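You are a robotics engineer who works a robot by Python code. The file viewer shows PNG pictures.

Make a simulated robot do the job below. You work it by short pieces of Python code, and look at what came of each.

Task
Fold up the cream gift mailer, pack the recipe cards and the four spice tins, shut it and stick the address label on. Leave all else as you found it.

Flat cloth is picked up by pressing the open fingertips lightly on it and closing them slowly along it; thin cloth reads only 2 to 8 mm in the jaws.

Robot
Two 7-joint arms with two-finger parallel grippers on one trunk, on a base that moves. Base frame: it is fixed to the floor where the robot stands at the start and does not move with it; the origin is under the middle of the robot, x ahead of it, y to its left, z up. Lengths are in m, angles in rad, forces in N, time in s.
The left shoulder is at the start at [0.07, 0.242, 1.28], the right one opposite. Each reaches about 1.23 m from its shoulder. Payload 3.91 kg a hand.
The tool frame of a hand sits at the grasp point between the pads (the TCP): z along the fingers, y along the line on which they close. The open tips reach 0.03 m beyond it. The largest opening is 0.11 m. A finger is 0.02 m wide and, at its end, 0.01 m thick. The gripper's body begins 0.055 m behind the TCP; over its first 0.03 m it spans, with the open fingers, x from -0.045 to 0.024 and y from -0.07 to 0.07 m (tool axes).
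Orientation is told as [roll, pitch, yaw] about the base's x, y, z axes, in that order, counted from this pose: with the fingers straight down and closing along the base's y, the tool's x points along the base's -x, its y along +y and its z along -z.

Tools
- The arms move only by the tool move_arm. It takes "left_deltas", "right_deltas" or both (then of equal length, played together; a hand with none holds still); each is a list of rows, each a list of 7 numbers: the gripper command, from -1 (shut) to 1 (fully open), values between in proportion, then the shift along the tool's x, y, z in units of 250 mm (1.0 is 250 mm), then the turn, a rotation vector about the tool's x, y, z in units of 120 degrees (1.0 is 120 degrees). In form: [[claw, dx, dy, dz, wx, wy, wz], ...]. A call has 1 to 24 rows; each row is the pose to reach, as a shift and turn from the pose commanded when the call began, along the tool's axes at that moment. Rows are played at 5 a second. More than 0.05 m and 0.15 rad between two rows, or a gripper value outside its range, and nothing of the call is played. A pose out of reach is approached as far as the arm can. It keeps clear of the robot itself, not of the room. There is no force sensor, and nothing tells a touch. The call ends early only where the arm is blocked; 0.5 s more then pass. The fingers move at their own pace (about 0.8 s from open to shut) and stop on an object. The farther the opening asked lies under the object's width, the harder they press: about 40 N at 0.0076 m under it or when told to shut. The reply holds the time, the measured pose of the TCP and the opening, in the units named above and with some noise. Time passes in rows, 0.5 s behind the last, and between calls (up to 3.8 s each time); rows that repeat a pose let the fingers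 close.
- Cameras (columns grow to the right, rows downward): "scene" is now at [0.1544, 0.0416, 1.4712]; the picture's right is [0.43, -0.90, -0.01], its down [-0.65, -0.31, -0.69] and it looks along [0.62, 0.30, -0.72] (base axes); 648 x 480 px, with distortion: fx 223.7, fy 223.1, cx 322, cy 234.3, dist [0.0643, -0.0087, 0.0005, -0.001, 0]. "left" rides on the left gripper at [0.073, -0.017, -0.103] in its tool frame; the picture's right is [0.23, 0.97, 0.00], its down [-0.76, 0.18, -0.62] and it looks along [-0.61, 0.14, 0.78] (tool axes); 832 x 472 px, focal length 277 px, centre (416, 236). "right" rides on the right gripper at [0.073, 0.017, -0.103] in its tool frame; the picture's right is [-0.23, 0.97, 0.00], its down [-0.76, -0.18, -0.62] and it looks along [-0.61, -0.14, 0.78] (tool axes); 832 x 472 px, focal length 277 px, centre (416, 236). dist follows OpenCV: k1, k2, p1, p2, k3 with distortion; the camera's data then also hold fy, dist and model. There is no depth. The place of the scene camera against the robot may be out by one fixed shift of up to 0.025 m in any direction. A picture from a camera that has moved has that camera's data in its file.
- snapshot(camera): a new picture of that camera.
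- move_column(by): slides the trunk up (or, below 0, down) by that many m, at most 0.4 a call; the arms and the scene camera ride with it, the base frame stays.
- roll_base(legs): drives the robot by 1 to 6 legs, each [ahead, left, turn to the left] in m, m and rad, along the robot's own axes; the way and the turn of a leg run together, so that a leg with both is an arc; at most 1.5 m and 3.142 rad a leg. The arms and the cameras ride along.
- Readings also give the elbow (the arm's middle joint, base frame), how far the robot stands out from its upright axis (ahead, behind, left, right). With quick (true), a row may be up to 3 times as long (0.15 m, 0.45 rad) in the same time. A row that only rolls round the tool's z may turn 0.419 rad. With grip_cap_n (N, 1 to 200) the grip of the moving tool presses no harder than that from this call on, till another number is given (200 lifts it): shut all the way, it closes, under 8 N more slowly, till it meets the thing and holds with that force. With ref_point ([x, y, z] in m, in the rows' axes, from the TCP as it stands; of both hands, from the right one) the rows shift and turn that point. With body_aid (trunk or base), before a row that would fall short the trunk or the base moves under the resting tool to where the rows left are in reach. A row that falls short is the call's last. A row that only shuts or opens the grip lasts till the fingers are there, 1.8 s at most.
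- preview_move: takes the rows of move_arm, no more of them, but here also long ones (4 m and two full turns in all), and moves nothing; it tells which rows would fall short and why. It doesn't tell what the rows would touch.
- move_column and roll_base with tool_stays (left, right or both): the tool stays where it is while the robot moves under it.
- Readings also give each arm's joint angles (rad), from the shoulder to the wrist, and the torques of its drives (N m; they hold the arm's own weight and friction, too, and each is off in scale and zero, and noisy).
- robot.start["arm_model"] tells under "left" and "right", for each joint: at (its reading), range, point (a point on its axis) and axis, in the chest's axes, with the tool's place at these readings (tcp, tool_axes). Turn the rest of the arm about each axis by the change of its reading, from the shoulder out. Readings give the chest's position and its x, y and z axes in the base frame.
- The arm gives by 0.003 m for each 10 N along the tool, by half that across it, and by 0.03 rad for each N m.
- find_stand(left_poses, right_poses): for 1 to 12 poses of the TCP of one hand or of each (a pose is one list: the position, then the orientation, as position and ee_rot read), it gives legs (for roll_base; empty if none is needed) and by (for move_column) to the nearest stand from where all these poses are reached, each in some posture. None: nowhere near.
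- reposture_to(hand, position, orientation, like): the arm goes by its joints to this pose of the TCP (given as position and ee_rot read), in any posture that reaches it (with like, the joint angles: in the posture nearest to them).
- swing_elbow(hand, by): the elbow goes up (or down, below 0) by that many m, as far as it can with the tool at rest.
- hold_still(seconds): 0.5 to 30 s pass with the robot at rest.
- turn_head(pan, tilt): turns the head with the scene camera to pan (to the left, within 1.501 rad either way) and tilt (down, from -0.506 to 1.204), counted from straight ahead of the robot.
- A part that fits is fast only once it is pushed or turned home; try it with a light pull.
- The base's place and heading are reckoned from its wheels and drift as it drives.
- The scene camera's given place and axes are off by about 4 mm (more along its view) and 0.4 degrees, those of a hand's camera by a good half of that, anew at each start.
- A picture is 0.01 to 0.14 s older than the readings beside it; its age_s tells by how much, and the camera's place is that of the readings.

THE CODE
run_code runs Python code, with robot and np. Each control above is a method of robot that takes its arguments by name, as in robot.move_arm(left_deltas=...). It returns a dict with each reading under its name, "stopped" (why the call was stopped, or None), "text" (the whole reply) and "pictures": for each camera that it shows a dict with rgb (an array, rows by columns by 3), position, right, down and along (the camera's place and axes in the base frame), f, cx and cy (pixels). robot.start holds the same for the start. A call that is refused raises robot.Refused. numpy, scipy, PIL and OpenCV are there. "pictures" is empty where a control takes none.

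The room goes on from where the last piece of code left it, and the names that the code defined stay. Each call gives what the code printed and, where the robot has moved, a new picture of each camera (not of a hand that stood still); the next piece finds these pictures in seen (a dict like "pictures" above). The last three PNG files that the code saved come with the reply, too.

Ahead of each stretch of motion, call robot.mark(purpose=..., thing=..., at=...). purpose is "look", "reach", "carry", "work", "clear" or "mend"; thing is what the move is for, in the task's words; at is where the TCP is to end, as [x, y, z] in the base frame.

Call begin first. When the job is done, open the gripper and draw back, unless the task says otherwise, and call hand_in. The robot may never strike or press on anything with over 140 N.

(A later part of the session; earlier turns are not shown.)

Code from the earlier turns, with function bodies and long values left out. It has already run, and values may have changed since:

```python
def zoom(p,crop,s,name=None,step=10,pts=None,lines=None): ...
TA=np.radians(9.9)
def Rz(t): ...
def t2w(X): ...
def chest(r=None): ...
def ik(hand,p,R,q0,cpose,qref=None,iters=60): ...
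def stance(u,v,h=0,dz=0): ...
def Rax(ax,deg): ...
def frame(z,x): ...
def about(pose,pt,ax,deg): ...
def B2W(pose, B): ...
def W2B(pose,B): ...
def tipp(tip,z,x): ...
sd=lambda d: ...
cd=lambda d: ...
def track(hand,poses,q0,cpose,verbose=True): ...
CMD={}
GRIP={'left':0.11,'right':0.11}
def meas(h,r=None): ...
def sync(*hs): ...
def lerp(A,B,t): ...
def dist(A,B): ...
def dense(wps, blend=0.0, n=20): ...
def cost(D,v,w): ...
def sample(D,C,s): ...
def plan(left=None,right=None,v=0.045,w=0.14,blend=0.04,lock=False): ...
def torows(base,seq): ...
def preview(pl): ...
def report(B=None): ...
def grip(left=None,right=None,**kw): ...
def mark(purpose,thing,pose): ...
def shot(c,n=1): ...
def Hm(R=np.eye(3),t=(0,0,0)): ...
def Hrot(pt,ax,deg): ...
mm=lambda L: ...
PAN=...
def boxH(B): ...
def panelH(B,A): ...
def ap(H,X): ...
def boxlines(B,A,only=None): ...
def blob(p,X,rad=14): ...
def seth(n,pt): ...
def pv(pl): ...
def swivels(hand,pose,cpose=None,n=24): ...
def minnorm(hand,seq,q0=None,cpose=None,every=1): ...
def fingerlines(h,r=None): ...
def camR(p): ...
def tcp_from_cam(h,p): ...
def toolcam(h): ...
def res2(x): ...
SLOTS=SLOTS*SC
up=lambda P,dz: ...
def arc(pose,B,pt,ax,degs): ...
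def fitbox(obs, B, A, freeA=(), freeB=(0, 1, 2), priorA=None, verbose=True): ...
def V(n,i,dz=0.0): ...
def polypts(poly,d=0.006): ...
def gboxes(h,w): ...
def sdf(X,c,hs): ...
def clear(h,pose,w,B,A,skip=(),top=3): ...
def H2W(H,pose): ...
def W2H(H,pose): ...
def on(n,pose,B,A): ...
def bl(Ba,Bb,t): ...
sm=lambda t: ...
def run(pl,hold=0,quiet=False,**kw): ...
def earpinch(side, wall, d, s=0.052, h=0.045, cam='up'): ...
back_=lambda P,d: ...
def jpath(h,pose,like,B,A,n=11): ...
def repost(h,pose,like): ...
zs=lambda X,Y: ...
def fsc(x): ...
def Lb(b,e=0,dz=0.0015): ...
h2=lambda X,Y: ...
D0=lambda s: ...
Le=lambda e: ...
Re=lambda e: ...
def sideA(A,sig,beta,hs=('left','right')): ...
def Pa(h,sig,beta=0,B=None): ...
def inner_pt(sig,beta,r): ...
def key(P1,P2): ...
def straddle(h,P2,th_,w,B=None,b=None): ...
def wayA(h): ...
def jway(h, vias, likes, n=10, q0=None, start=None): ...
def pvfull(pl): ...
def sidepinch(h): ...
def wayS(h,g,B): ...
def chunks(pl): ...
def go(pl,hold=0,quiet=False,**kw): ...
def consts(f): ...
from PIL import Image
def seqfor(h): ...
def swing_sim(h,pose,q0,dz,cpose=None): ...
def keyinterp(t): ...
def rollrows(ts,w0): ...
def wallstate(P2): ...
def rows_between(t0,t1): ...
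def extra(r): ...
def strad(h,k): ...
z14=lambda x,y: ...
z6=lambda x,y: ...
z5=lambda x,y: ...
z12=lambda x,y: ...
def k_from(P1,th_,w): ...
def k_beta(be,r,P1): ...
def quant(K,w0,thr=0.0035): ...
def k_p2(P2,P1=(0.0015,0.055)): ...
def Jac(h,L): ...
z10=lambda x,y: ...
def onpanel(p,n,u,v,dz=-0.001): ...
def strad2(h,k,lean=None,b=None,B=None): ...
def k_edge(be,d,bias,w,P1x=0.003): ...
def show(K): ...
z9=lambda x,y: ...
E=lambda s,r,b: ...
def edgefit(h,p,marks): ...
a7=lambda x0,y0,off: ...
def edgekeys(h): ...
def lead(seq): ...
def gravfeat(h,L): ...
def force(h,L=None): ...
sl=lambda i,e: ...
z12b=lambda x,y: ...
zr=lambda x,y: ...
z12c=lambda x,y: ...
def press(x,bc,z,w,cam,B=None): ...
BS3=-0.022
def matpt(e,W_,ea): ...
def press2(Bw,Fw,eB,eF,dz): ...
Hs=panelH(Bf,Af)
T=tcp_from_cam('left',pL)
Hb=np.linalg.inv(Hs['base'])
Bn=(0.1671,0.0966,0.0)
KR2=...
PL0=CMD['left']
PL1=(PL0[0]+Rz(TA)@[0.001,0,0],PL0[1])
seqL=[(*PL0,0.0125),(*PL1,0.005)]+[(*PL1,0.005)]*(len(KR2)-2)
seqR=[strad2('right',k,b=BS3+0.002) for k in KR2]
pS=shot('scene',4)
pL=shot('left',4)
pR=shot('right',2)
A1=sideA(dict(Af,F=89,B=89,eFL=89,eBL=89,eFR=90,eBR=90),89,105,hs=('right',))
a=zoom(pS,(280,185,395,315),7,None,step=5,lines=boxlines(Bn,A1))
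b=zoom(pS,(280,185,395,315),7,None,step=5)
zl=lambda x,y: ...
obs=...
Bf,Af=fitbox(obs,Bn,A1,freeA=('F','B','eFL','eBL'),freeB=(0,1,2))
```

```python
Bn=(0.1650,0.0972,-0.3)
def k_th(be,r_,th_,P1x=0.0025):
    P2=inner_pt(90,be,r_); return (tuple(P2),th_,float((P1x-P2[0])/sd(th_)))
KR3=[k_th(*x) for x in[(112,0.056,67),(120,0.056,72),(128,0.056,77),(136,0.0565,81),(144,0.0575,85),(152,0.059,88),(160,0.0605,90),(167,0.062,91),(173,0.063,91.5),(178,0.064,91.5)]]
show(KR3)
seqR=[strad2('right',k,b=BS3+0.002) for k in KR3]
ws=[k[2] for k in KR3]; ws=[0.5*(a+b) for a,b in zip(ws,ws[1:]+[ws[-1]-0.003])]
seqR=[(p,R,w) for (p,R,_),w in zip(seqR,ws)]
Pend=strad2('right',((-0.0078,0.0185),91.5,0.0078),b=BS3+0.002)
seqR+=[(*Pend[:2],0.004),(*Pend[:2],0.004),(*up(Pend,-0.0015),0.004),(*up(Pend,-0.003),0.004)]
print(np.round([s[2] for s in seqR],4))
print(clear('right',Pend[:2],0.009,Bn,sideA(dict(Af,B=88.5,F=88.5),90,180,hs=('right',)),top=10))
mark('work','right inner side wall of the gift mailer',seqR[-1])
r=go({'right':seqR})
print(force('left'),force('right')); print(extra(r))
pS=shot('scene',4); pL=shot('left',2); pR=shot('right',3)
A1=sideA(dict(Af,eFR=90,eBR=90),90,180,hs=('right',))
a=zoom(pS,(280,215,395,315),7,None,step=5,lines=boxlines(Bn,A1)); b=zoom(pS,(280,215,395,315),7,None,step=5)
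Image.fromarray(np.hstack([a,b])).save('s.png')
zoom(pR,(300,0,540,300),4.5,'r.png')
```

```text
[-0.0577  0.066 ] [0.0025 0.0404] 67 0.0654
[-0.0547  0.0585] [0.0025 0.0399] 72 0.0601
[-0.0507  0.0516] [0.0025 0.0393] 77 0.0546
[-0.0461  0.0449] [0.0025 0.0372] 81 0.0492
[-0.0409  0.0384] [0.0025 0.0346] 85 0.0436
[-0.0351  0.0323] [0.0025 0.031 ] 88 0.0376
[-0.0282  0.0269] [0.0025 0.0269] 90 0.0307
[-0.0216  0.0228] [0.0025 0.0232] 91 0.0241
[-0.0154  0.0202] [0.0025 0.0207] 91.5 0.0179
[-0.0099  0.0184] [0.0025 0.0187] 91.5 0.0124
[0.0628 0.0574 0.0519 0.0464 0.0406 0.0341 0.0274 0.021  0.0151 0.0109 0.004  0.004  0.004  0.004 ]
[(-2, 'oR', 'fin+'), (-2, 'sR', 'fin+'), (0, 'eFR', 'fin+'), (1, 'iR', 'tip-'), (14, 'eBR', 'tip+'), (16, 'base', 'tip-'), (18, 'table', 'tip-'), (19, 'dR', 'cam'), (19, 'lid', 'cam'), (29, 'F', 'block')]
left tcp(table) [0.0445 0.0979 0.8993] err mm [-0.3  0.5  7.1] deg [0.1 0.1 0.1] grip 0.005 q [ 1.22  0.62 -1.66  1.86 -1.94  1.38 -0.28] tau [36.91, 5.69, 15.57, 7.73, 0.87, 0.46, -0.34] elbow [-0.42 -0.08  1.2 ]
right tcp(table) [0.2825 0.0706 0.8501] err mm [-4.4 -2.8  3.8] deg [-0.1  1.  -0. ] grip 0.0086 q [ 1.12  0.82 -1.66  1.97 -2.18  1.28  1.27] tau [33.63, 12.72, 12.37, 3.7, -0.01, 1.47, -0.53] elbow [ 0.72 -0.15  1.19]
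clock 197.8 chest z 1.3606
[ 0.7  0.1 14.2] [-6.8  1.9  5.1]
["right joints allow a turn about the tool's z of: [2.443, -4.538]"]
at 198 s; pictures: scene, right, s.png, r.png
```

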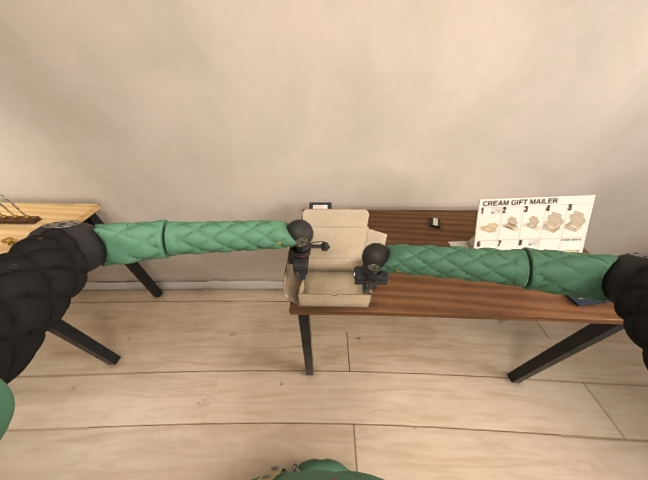

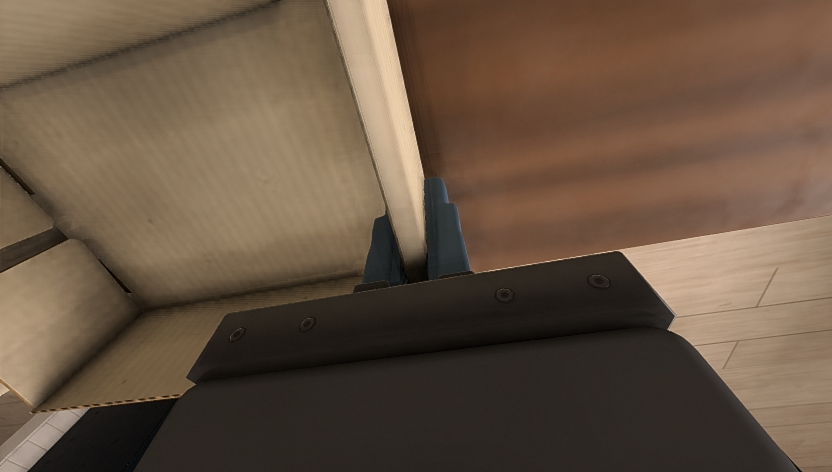

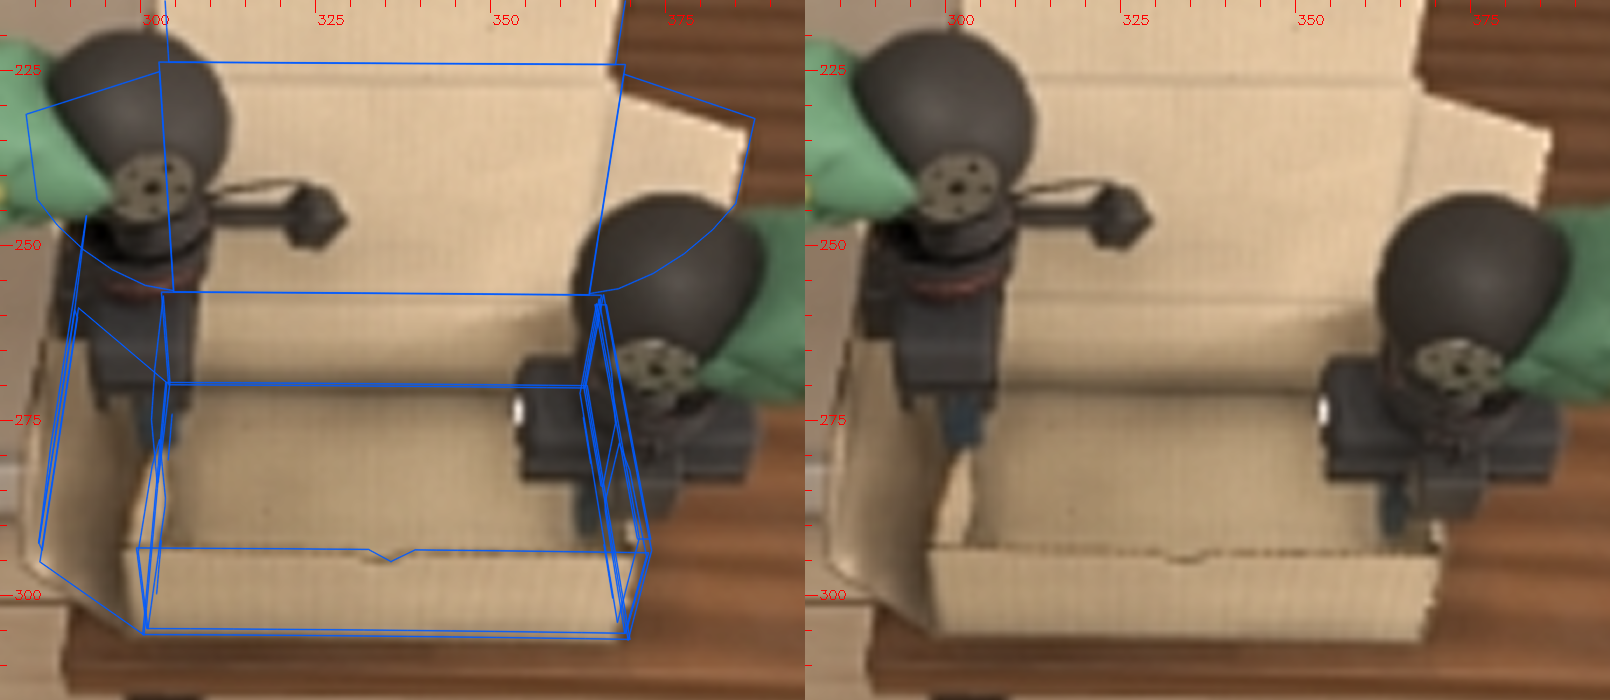

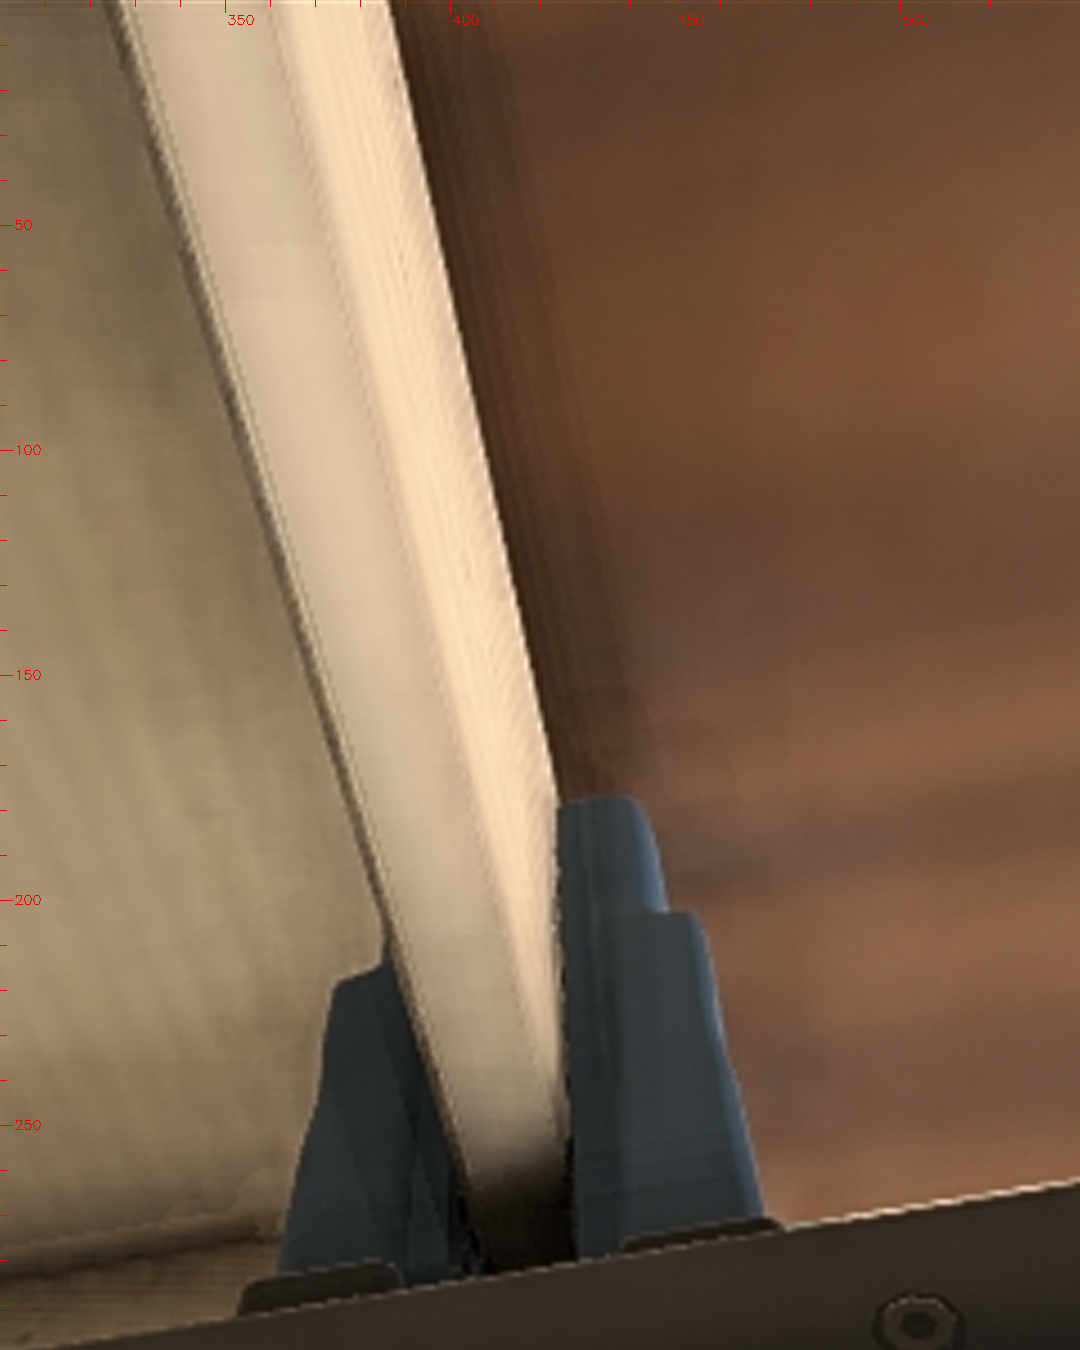

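```python
print(r['text'][:1500])
Bn=(0.1605,0.0965,-0.3)
Pchk=strad2('right',((-0.0165,0.0185),90,0.024),b=BS3+0.003)
mark('work','right inner side wall of the gift mailer',Pchk)
r=go({'right':[(*lerp(CMD['right'],Pchk,0.5),0.012),Pchk]},hold=1)
print(force('left'),force('right')); print(extra(r))
pS=shot('scene',4); pR=shot('right',3)
zoom(pR,(280,0,520,300),4.5,'r.png')
```

```text
clock: 197.8
left_position: [0.6529, 0.0338, 0.8993]
left_ee_rot: [-0.001, -0.001, -2.967]
left_grip_width: 0.005
left_joint angles: [1.222, 0.618, -1.656, 1.864, -1.943, 1.382, -0.278]
left_joint torques: [36.91, 5.69, 15.57, 7.73, 0.87, 0.46, -0.34]
left_elbow: [0.2303, -0.2226, 1.2004]
right_position: [0.8921, 0.0478, 0.8501]
right_ee_rot: [0.009, 0.137, -1.402]
right_grip_width: 0.0086
right_joint angles: [1.121, 0.817, -1.662, 1.97, -2.178, 1.281, 1.274]
right_joint torques: [33.63, 12.72, 12.37, 3.7, -0.01, 1.47, -0.53]
right_elbow: [1.3647, -0.0968, 1.1869]
right joints allow a turn about the tool's z of: [2.443, -4.538]
trunk travel left (down, up): [-0.806, 0.134]
robot x, y, heading: [0.8361, -0.6241, 1.744]
stands out: [0.736, 0.27, 0.605, 0.694]
chest position: [0.8337, -0.613, 1.3606]
chest axes: [[-0.1748, 0.9846, -0.0081], [-0.9846, -0.1748, 0.0003], [-0.0011, 0.008, 1.0]]
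head pan, tilt: [0.0, 0.721]
left tcp(table) [0.0452 0.0993 0.8979] err mm [0.4 1.9 5.7] deg [0.1 0.1 0.1] grip 0.0043 q [ 1.22  0.62 -1.66  1.86 -1.94  1.38 -0.28] tau [36.41, 5.45, 16.64, 7.8, 0.52, 0.43, -0.35] elbow [-0.42 -0.08  1.2 ]
right tcp(table) [0.2813 0.0721 0.8503] err mm [-1.2 -1.6  1.1] deg [-0.1  0.5 -0.2] grip 0.0239 q [ 1.12  0.82 -1.66  1.97 -2.17  1.27  1.28] tau [38.62, 9.97, 17.76, 6.78, -0.26, 0.12, -0.37] elbow [ 0.72 -0.15  1.18]
clock 198.7 chest z 1.3613
[ 0.2 -0.5 14.1] [-2.5  0.8 -3.1]
["right joints allow a turn about the tool's z of: [2.443, -4.538]"]
at 199 s; pictures: scene, right, r.png
```

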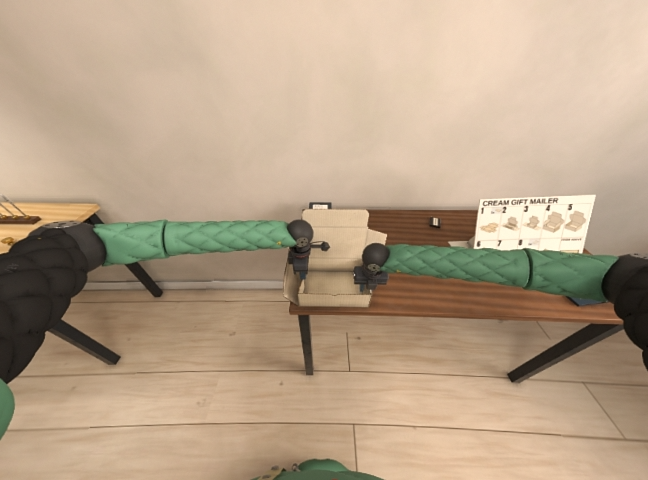

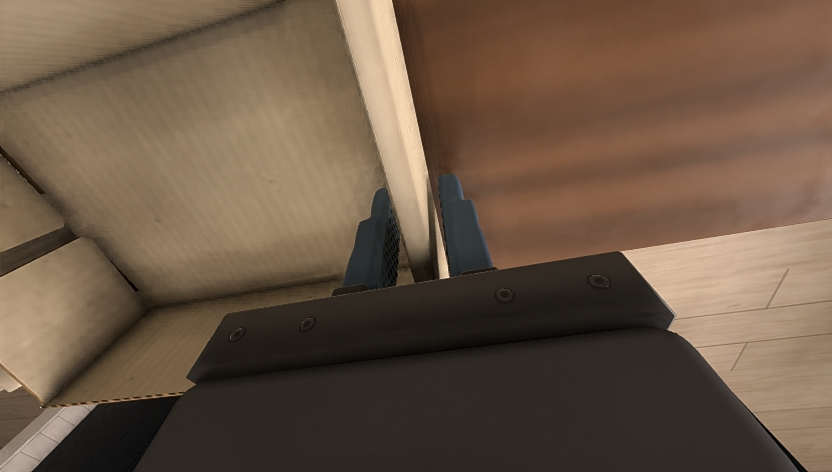

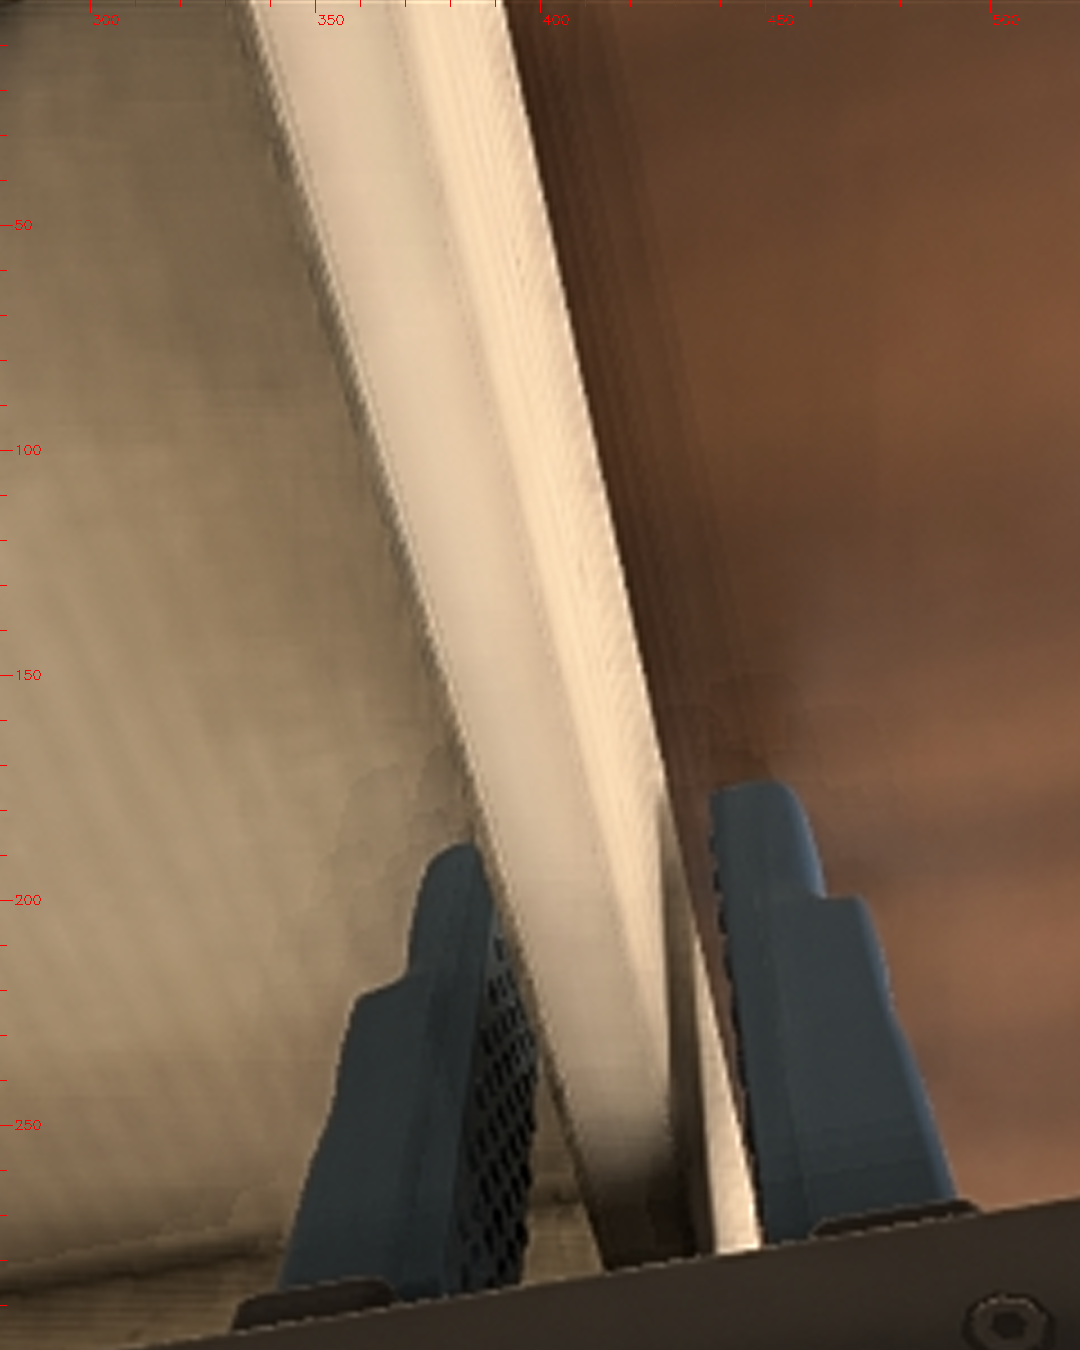

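```python
pL=shot('left',3)
zoom(pL,(200,0,640,300),3.4,'l.png',lines=boxlines(Bn,dict(A1,eFL=95,eBL=92),only=['eFL','eBL','F','B','oL','sL']))
Bn=(0.1612,0.0965,-0.3)
Pan=(CMD['right'][0]+Rz(TA)@[0.0018,0,0],CMD['right'][1])
BSL=-0.021
Lw=strad2('left',((0.052,0.129),21,0.075),b=BSL)
Pup=(CMD['left'][0]+[0,0,0.128]+Rz(TA)@[0,-0.008,0],CMD['left'][1],0.03)
m1=lerp(Pup,Lw,0.45); m1=(B2W((np.array([-0.205,-0.034,0.212]),np.eye(3)),Bn)[0],m1[1],0.06)
m2=lerp(Pup,Lw,0.8); m2=(B2W((np.array([-0.238,-0.030,0.160]),np.eye(3)),Bn)[0],m2[1],0.075)
pl=plan(left=[Pup,m1,m2,Lw],blend=0.025,v=0.04)
A2=dict(A1,B=88,F=85,oL=55,eFL=80,eBL=78)
for i,ps in enumerate(pl['left']): print(i,np.round(W2B(ps,Bn)[0],3),round(ps[2],3),clear('left',ps[:2],ps[2],Bn,A2,top=3))
print(pvfull(pl)[:200]); q=minnorm('left',pl['left'],every=4)
```

```text
0 [-0.116 -0.001  0.115] 0.01 [(16, 'eFL', 'tip+'), (19, 'eBL', 'tip-'), (30, 'dL', 'body')]
1 [-0.116 -0.004  0.154] 0.017 [(34, 'iL', 'fin-'), (35, 'lid', 'body'), (36, 'dL', 'body')]
2 [-0.116 -0.006  0.194] 0.025 [(36, 'iL', 'tip-'), (41, 'tuck', 'body'), (42, 'lid', 'body')]
3 [-0.128 -0.011  0.216] 0.033 [(39, 'iL', 'tip-'), (44, 'tuck', 'body'), (50, 'lid', 'body')]
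4 [-0.142 -0.015  0.217] 0.039 [(32, 'iL', 'tip-'), (48, 'tuck', 'cam'), (52, 'lid', 'body')]
5 [-0.155 -0.019  0.216] 0.043 [(27, 'iL', 'tip-'), (39, 'tuck', 'cam'), (57, 'dL', 'body')]
6 [-0.169 -0.023  0.215] 0.048 [(27, 'iL', 'tip-'), (33, 'tuck', 'cam'), (60, 'dL', 'body')]
7 [-0.183 -0.027  0.214] 0.053 [(29, 'iL', 'tip-'), (44, 'tuck', 'cam'), (64, 'dL', 'body')]
8 [-0.196 -0.031  0.211] 0.057 [(34, 'iL', 'tip-'), (67, 'tuck', 'cam'), (72, 'dL', 'body')]
9 [-0.206 -0.032  0.205] 0.061 [(39, 'iL', 'tip-'), (81, 'dL', 'cam'), (86, 'tuck', 'cam')]
10 [-0.214 -0.033  0.197] 0.064 [(44, 'iL', 'tip+'), (78, 'dL', 'cam'), (86, 'sL', 'tip-')]
11 [-0.221 -0.032  0.187] 0.067 [(41, 'iL', 'tip+'), (78, 'sL', 'tip-'), (81, 'dL', 'cam')]
12 [-0.228 -0.031  0.176] 0.07 [(39, 'iL', 'tip+'), (72, 'sL', 'tip-'), (78, 'oL', 'tip-')]
13 [-0.232 -0.03   0.164] 0.073 [(36, 'iL', 'tip+'), (66, 'sL', 'tip-'), (71, 'oL', 'tip-')]
14 [-0.233 -0.029  0.15 ] 0.075 [(30, 'iL', 'tip+'), (57, 'sL', 'tip-'), (61, 'oL', 'tip-')]
15 [-0.228 -0.027  0.132] 0.075 [(20, 'iL', 'tip+'), (43, 'sL', 'tip-'), (46, 'oL', 'tip-')]
16 [-0.222 -0.025  0.112] 0.075 [(11, 'iL', 'tip+'), (33, 'oL', 'tip-'), (33, 'sL', 'tip-')]
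17 [-0.219 -0.024  0.104] 0.075 [(8, 'iL', 'tip+'), (30, 'oL', 'tip-'), (30, 'sL', 'tip-')]
every row is in reach
0 [ 1.23  0.61 -1.65  1.85 -1.92  1.39 -0.29] 0.000 [-0.41 -0.08  1.21]
4 [ 1.28  0.72 -1.52  1.95 -1.69  1.42 -0.18] 0.000 [-0.46 -0.1   1.24]
8 [ 1.13  0.9  -1.39  1.95 -1.42  1.21 -0.04] 0.000 [-0.53 -0.18  1.21]
12 [ 0.95  1.01 -1.3   1.91 -1.16  0.93  0.04] 0.000 [-0.57 -0.25  1.18]
16 [ 0.71  1.   -1.21  1.84 -0.87  0.61  0.04] 0.000 [-0.57 -0.3   1.12]
17 [ 0.68  0.99 -1.2   1.84 -0.84  0.58  0.04] 0.000 [-0.56 -0.3   1.12]
at 199 s; pictures: scene, l.png
```

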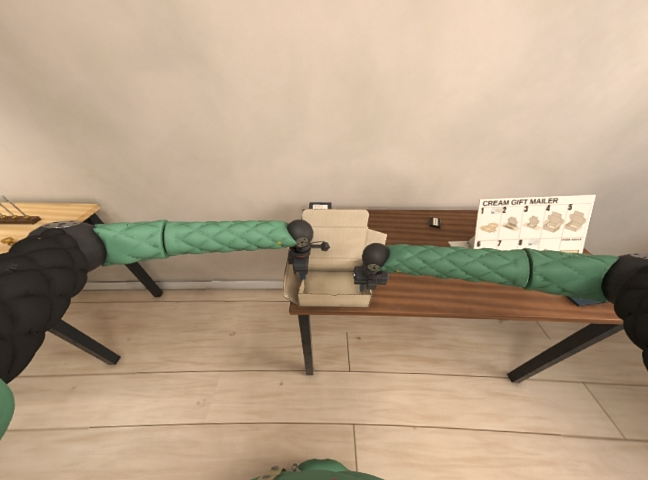

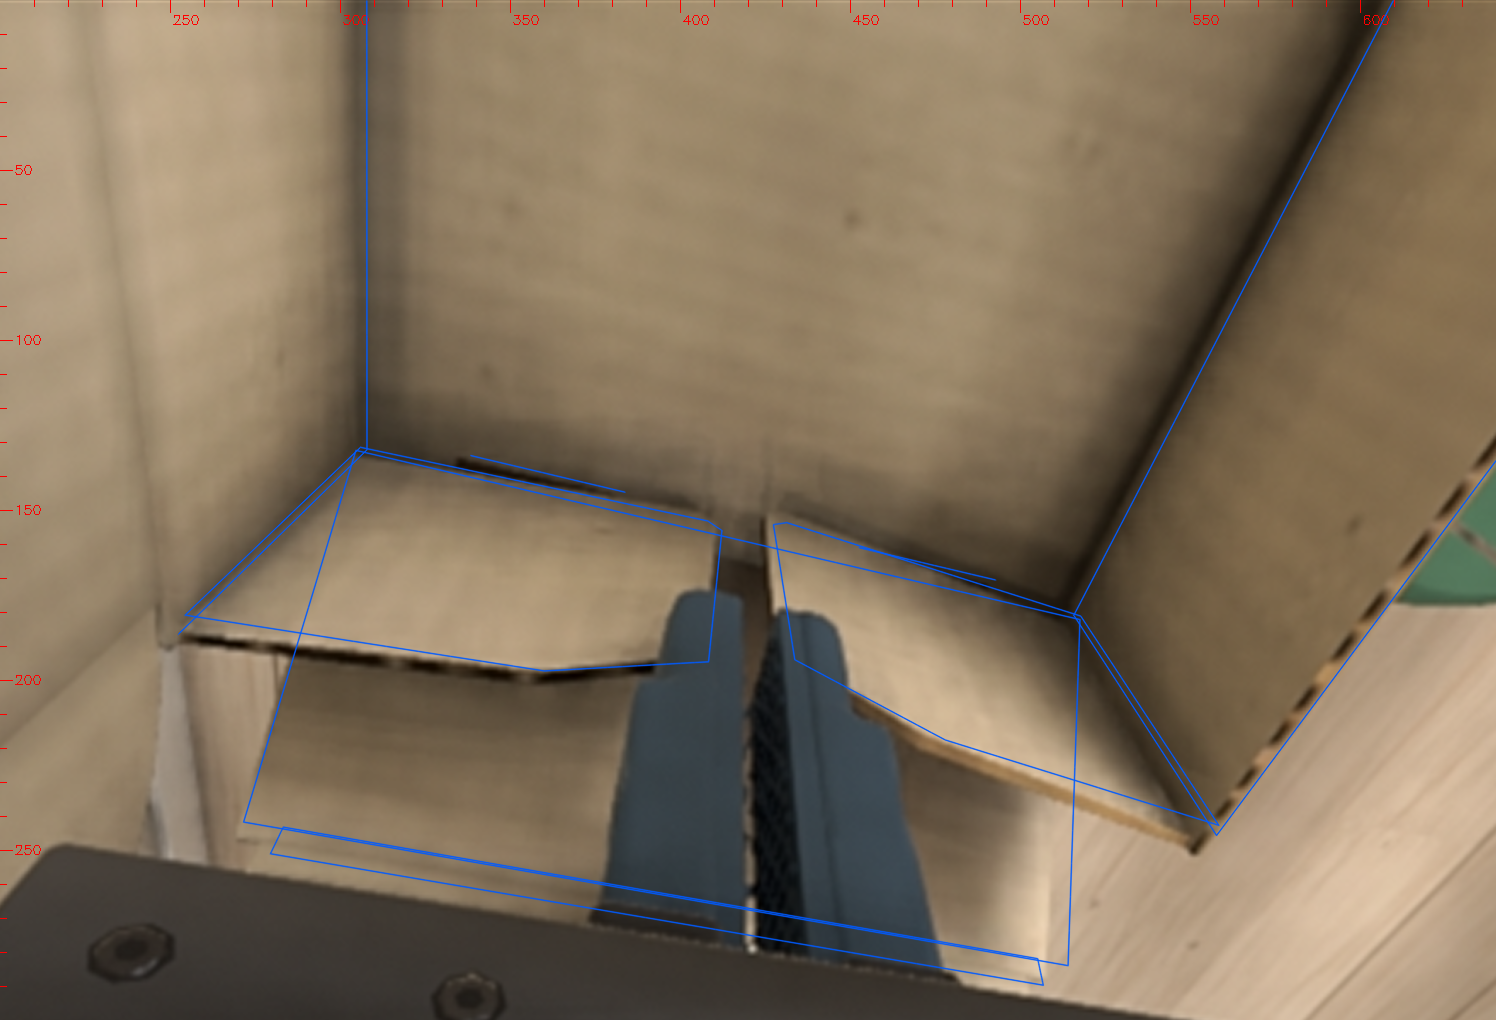

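```python
Bn=(0.160,0.097,-0.3)
Lw=strad2('left',((0.053,0.129),21,0.075),b=BSL)
pl=plan(left=[Pup,m1,m2,Lw],blend=0.025,v=0.04)
Pan=(CMD['right'][0]+Rz(TA)@[0.0012,0,-0.001],CMD['right'][1])
L=pl['left']; w_=GRIP['left']; s2=[]
for p,R,w in L:
    if abs(w-w_)>=0.0035: w_=w
    s2.append((p,R,w_))
pl={'left':[(*up(CMD['left'],0.008),GRIP['left'])]+s2,'right':[(*Pan,0.004)]*(len(s2)+1)}
mark('reach','left inner side wall of the gift mailer',Lw)
r=go(pl)
print(force('left'),force('right'))
pS=shot('scene',4); pL=shot('left',3); pR=shot('right',3)
A2=dict(A1,B=84,F=84,oL=55,eFL=80,eBL=78)
a=zoom(pS,(275,195,390,315),7,None,step=5,lines=boxlines(Bn,A2)); b=zoom(pS,(275,195,390,315),7,None,step=5)
Image.fromarray(np.hstack([a,b])).save('s.png')
zoom(pL,(250,0,650,300),3.5,'l.png',lines=boxlines(Bn,A2,only=['oL','sL','iL']))
```

```text
left tcp(table) [-0.0611  0.0754  0.9073] err mm [-1.1  1.5  2.1] deg [ 0.1 -0.1  0.1] grip 0.0727 q [ 0.68  1.01 -1.2   1.87 -0.83  0.57  0.04] tau [31.63, 26.3, 22.52, 15.14, 1.03, 0.17, -0.34] elbow [-0.57 -0.3   1.12]
right tcp(table) [0.2831 0.0705 0.8492] err mm [-0.7 -3.2  1. ] deg [-0.3  0.1  0.4] grip 0.0085 q [ 1.13  0.82 -1.67  1.97 -2.17  1.26  1.27] tau [37.7, 7.91, 16.62, 6.78, -0.28, -0.06, -0.37] elbow [ 0.72 -0.15  1.19]
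clock 203.6 chest z 1.36
[ 1.7  0.3 -3.2] [ 0.   0.5 -0.4]
at 204 s; pictures: scene, right, left, s.png, l.png
```

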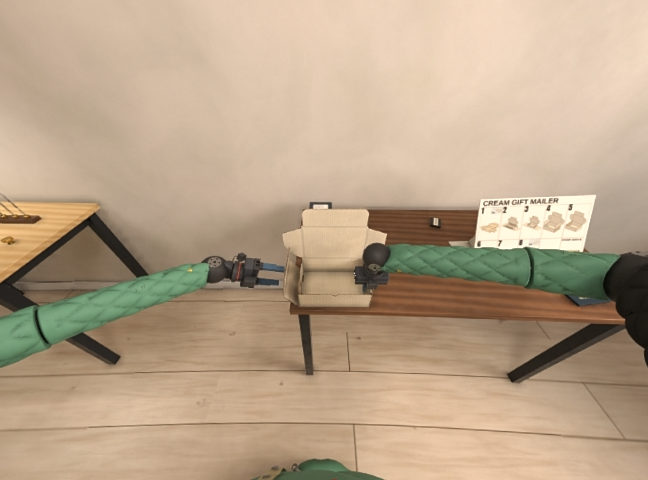

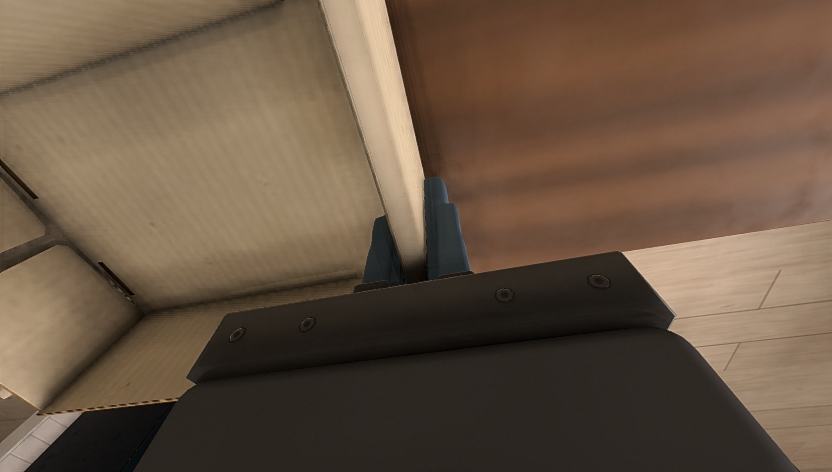

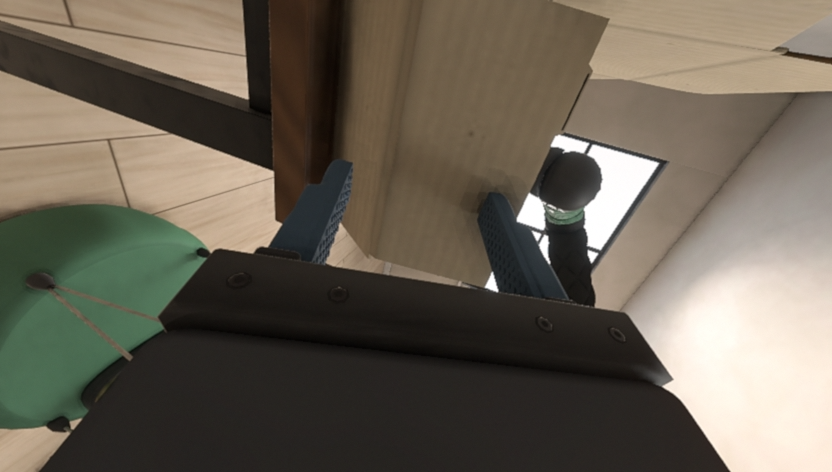

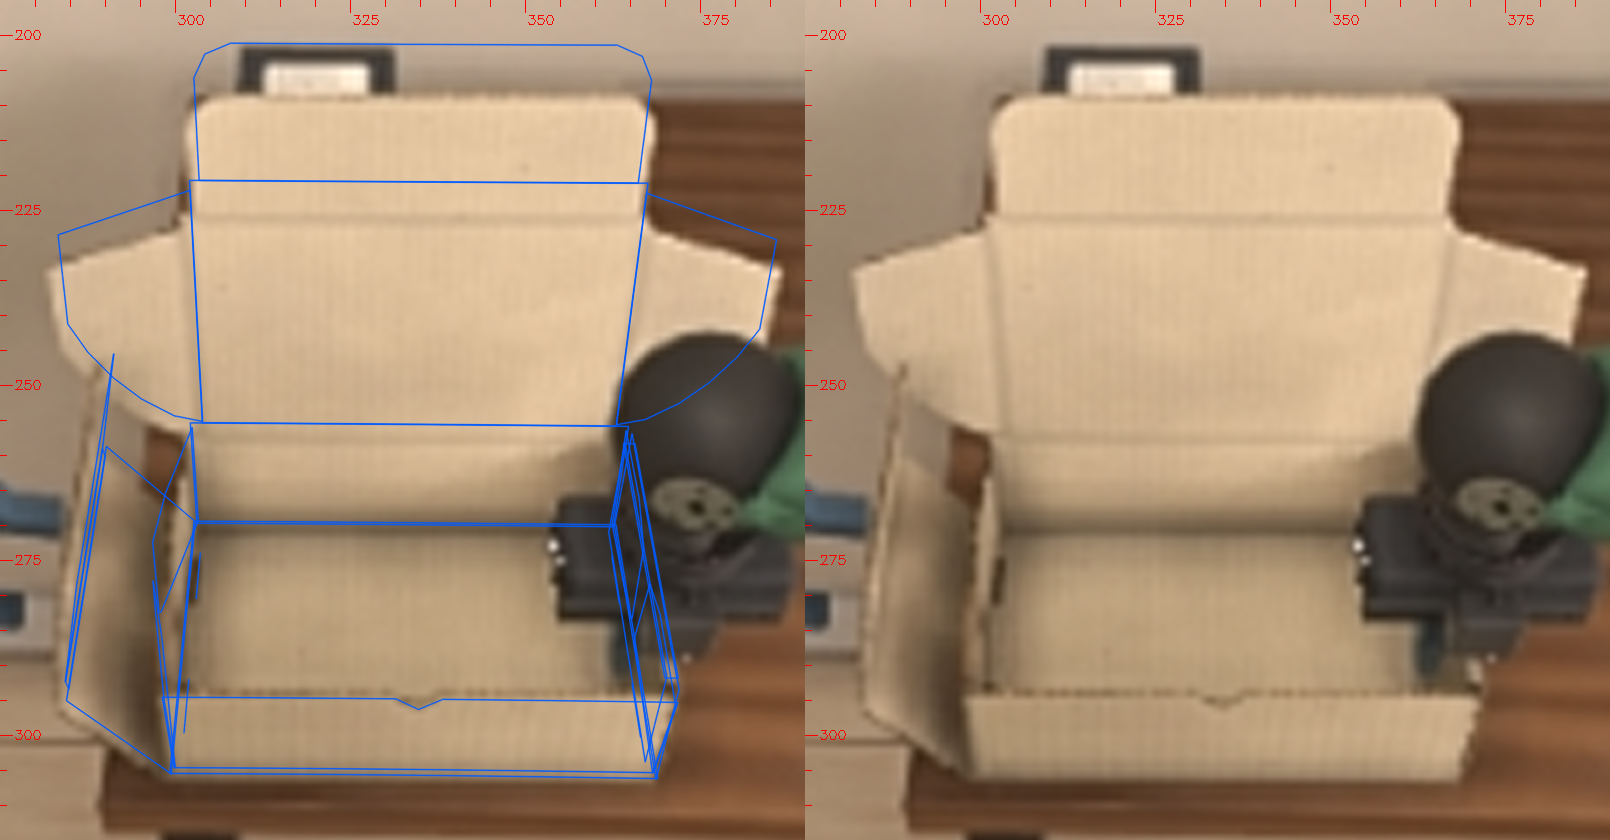

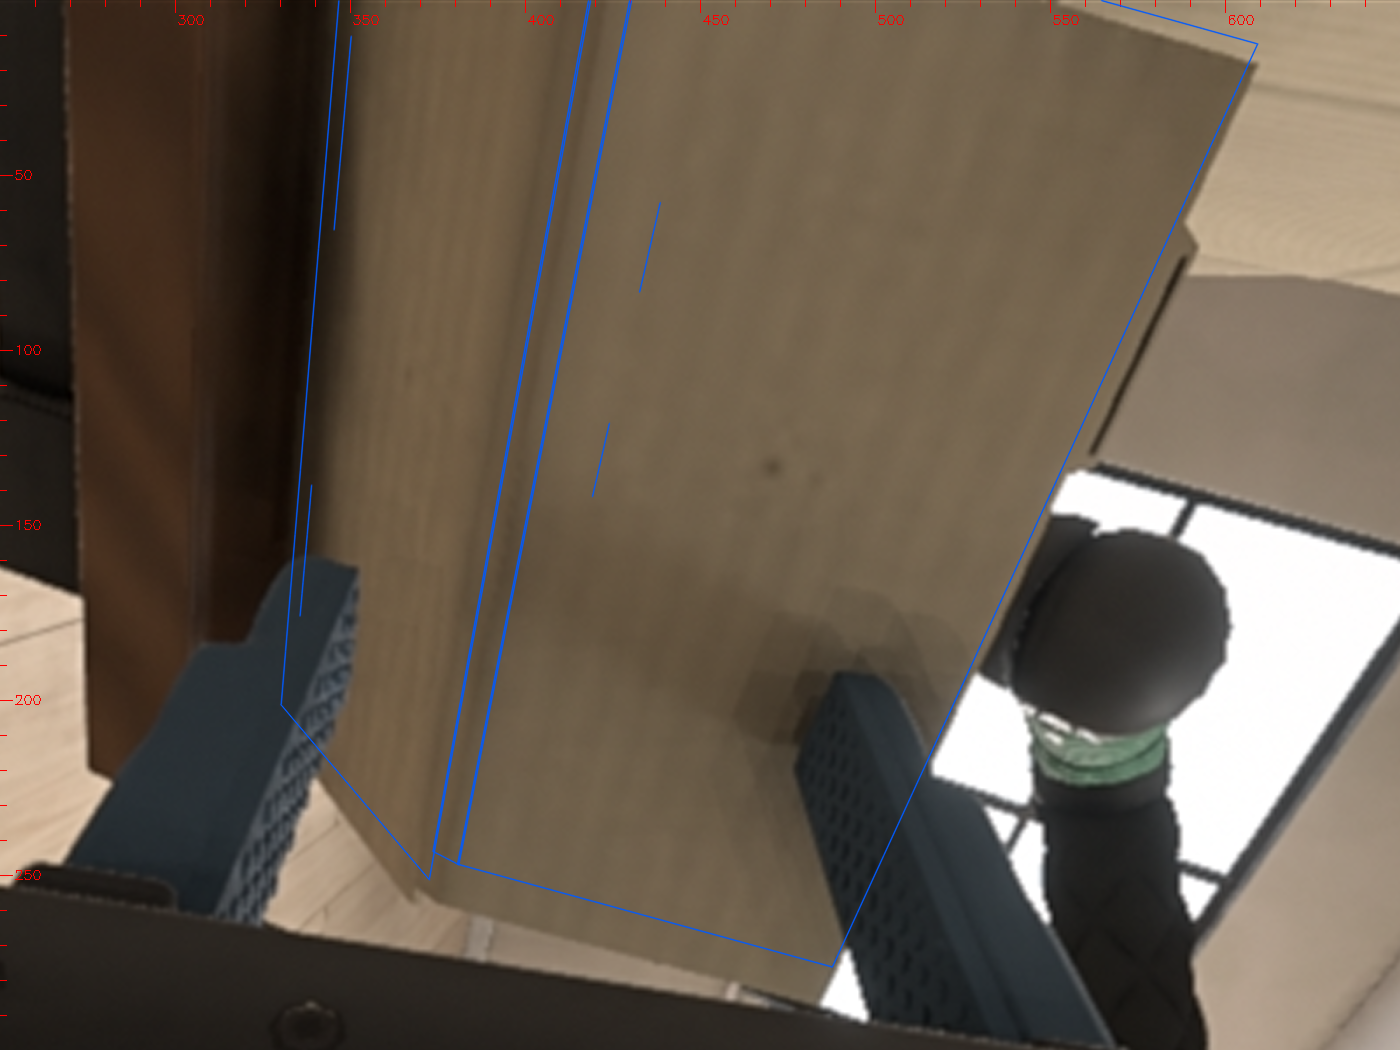

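```python
zl=lambda x,y:(250+x/3.5,y/3.5); z7=lambda x,y:(275+(x-805)/7,195+y/7)
obs=[(pL,'iL',V('iL',2,-0.001),*zl(1257,64),1.5),(pL,'oL',V('oL',1,-0.001),*zl(414,903),1.5),(pL,'iL',E(-1,0.2937,0.0591),*zl(1184,221),1.5),(pL,'iL',E(-1,0.2937,0.0269),*zl(1066,472),1.5),
(pR,'base',sl(1,-1),37,198,1.5),(pR,'base',sl(0,1),99,262,1.5),(pR,'base',sl(0,-1),132,294,1.5),
(pS,'F',V('F',4),*z7(1223,706),0.7),(pS,'F',V('F',6),*z7(966,692)),(pS,'F',V('F',0),*z7(975,776)),(pS,'F',V('F',1),*z7(1460,780)),(pS,'oL',V('oL',1),*z7(862,710)),(pS,'base',SLOTS[1],*z7(997,582)),
(pS,'lid',np.array([0,0.1614,0.001]),*z7(1200,440),np.array([50,0.7])),(pS,'base',np.array([0,0.0812,0.001]),*z7(1200,528),np.array([50,1]))]
Bf,Af=fitbox(obs,Bn,dict(A2,lid=0),freeA=('F','B','oL','iL'),freeB=(0,1,2))
T=tcp_from_cam('right',pR); print('right tcp in box',np.round(W2B(T,Bf)[0],4),'yaw',np.degrees(np.arctan2(*(W2B(T,Bf)[1][:2,0]))))
```

```text
B [ 0.1599  0.0927 -0.4625  0.      0.      0.    ] A {'F': 89.3, 'B': 88.4, 'eFR': 90.0, 'eFL': 80.0, 'eBR': 90.0, 'eBL': 78.0, 'lid': 0.0, 'oL': 54.1, 'sL': 26.0, 'iL': 16.4, 'oR': 90.0, 'sR': 90.0, 'iR': 90.0} res [ 0.1  0.3 -0.4 -1.1 -0.1 -0.4 -0.1  0.3 -1.   0.1  0.5  0.5 -0.   0.8 -0.1  0.1  0.1 -0.1  0.3 -0.1 -0.2  0.2  0.6 -0.2  0.8 -0.1  0.  -0.   0.   0.3]
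right tcp in box [ 0.124  -0.0166  0.0492] yaw -0.5469411209775815
at 204 s; pictures: none, as the robot has not moved
```

```python
Bn=(0.1599,0.0927,-0.46)
SL=[(52,21,0.075),(57,21,0.075),(64,22,0.075),(71,24,0.079),(77,26,0.079),(82,28,0.083),(86,30,0.083),(89,32,0.083)]
KL=[(tuple(inner_pt(sg,43,0.060)),th_,w) for sg,th_,w in SL]
KL2=[k_beta(b,r_,(0.0028,z)) for b,r_,z in[(50,0.060,0.0615),(58,0.0597,0.059),(66,0.059,0.058),(74,0.0583,0.056),(82,0.0576,0.054),(90,0.057,0.051),(98,0.0565,0.048),(105,0.056,0.045)]]
KL2=quant(KL2,0.083); show(KL[-3:]+KL2)
seq=[strad2('left',k,b=BSL) for k in KL+KL2]
print(min(clear('left',ps[:2],ps[2],Bn,Af,skip=('oL','sL','iL','eFL','eBL'),top=1)[0] for ps in seq))
mark('work','left inner side wall of the gift mailer',seq[-1])
r=go({'left':seq},quiet=True)
f=force('left'); e=(meas('left')[0]-CMD['left'][0])@Rz(TA)*1000; print('halfway',f,np.round(e,1))
pRh=shot('right',2); pSh=shot('scene',2)
if np.linalg.norm(f)<12 and abs(e[2])<4.5:
    seq=[strad2('left',k,b=BSL) for k in KR3]
    seq=[(p,R,w) for (p,R,_),w in zip(seq,ws)]
    PendL=strad2('left',((-0.0078,0.0185),91.5,0.0078),b=BSL)
    seq+=[(*PendL[:2],0.004),(*PendL[:2],0.004),(*up(PendL,-0.0015),0.004),(*up(PendL,-0.003),0.004)]
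    mark('work','left inner side wall of the gift mailer',seq[-1])
    r=go({'left':seq})
    print(force('left'),force('right'))
pS=shot('scene',4); pL=shot('left',3); pR=shot('right',3)
zoom(pR,(0,80,260,420),4,'r.png'); zoom(pL,(572,80,832,420),4,'l.png')
```

```text
[-0.0234  0.1375] [0.0156 0.0642] 28 0.083
[-0.0329  0.1356] [0.0086 0.0637] 30 0.083
[-0.04    0.1336] [0.004  0.0633] 32 0.083
[-0.0478  0.1276] [0.0028 0.0618] 37.6 0.083
[-0.053   0.1205] [0.0028 0.0591] 42.3 0.083
[-0.0569  0.1128] [0.0028 0.055 ] 46.0 0.083
[-0.0595  0.1046] [0.0028 0.056 ] 52.0 0.0791
[-0.0611  0.0963] [0.0028 0.0497] 53.9 0.0791
[-0.0615  0.088 ] [0.0028 0.051 ] 60.1 0.0742
[-0.061   0.0798] [0.0028 0.0418] 59.2 0.0742
[-0.0595  0.0729] [0.0028 0.045 ] 65.9 0.0683
(-22, 'iL', 'body')
halfway [-5.3 -0.5  2.6] [-1.7 -0.   1.9]
left tcp(table) [0.0401 0.0707 0.855 ] err mm [1.4 1.2 9.1] deg [ 0.3 -0.8  0.3] grip 0.0084 q [ 1.34  0.61 -1.92  1.93 -2.11  1.2   1.48] tau [34.4, -4.06, 15.79, 8.05, 0.69, -0.84, -0.36] elbow [-0.42 -0.07  1.24]
right tcp(table) [0.2891 0.0722 0.849 ] err mm [ 5.3 -1.5  0.8] deg [-0.4  0.   0.1] grip 0.0085 q [ 1.13  0.82 -1.67  1.97 -2.17  1.26  1.26] tau [35.18, -4.17, 17.62, 11.22, 1.06, -2.76, -0.18] elbow [ 0.72 -0.16  1.19]
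clock 210.2 chest z 1.3608
[-11.2  -2.7  19.2] [16.5  0.1  3.1]
at 210 s; pictures: scene, right, left, r.png, l.png
```

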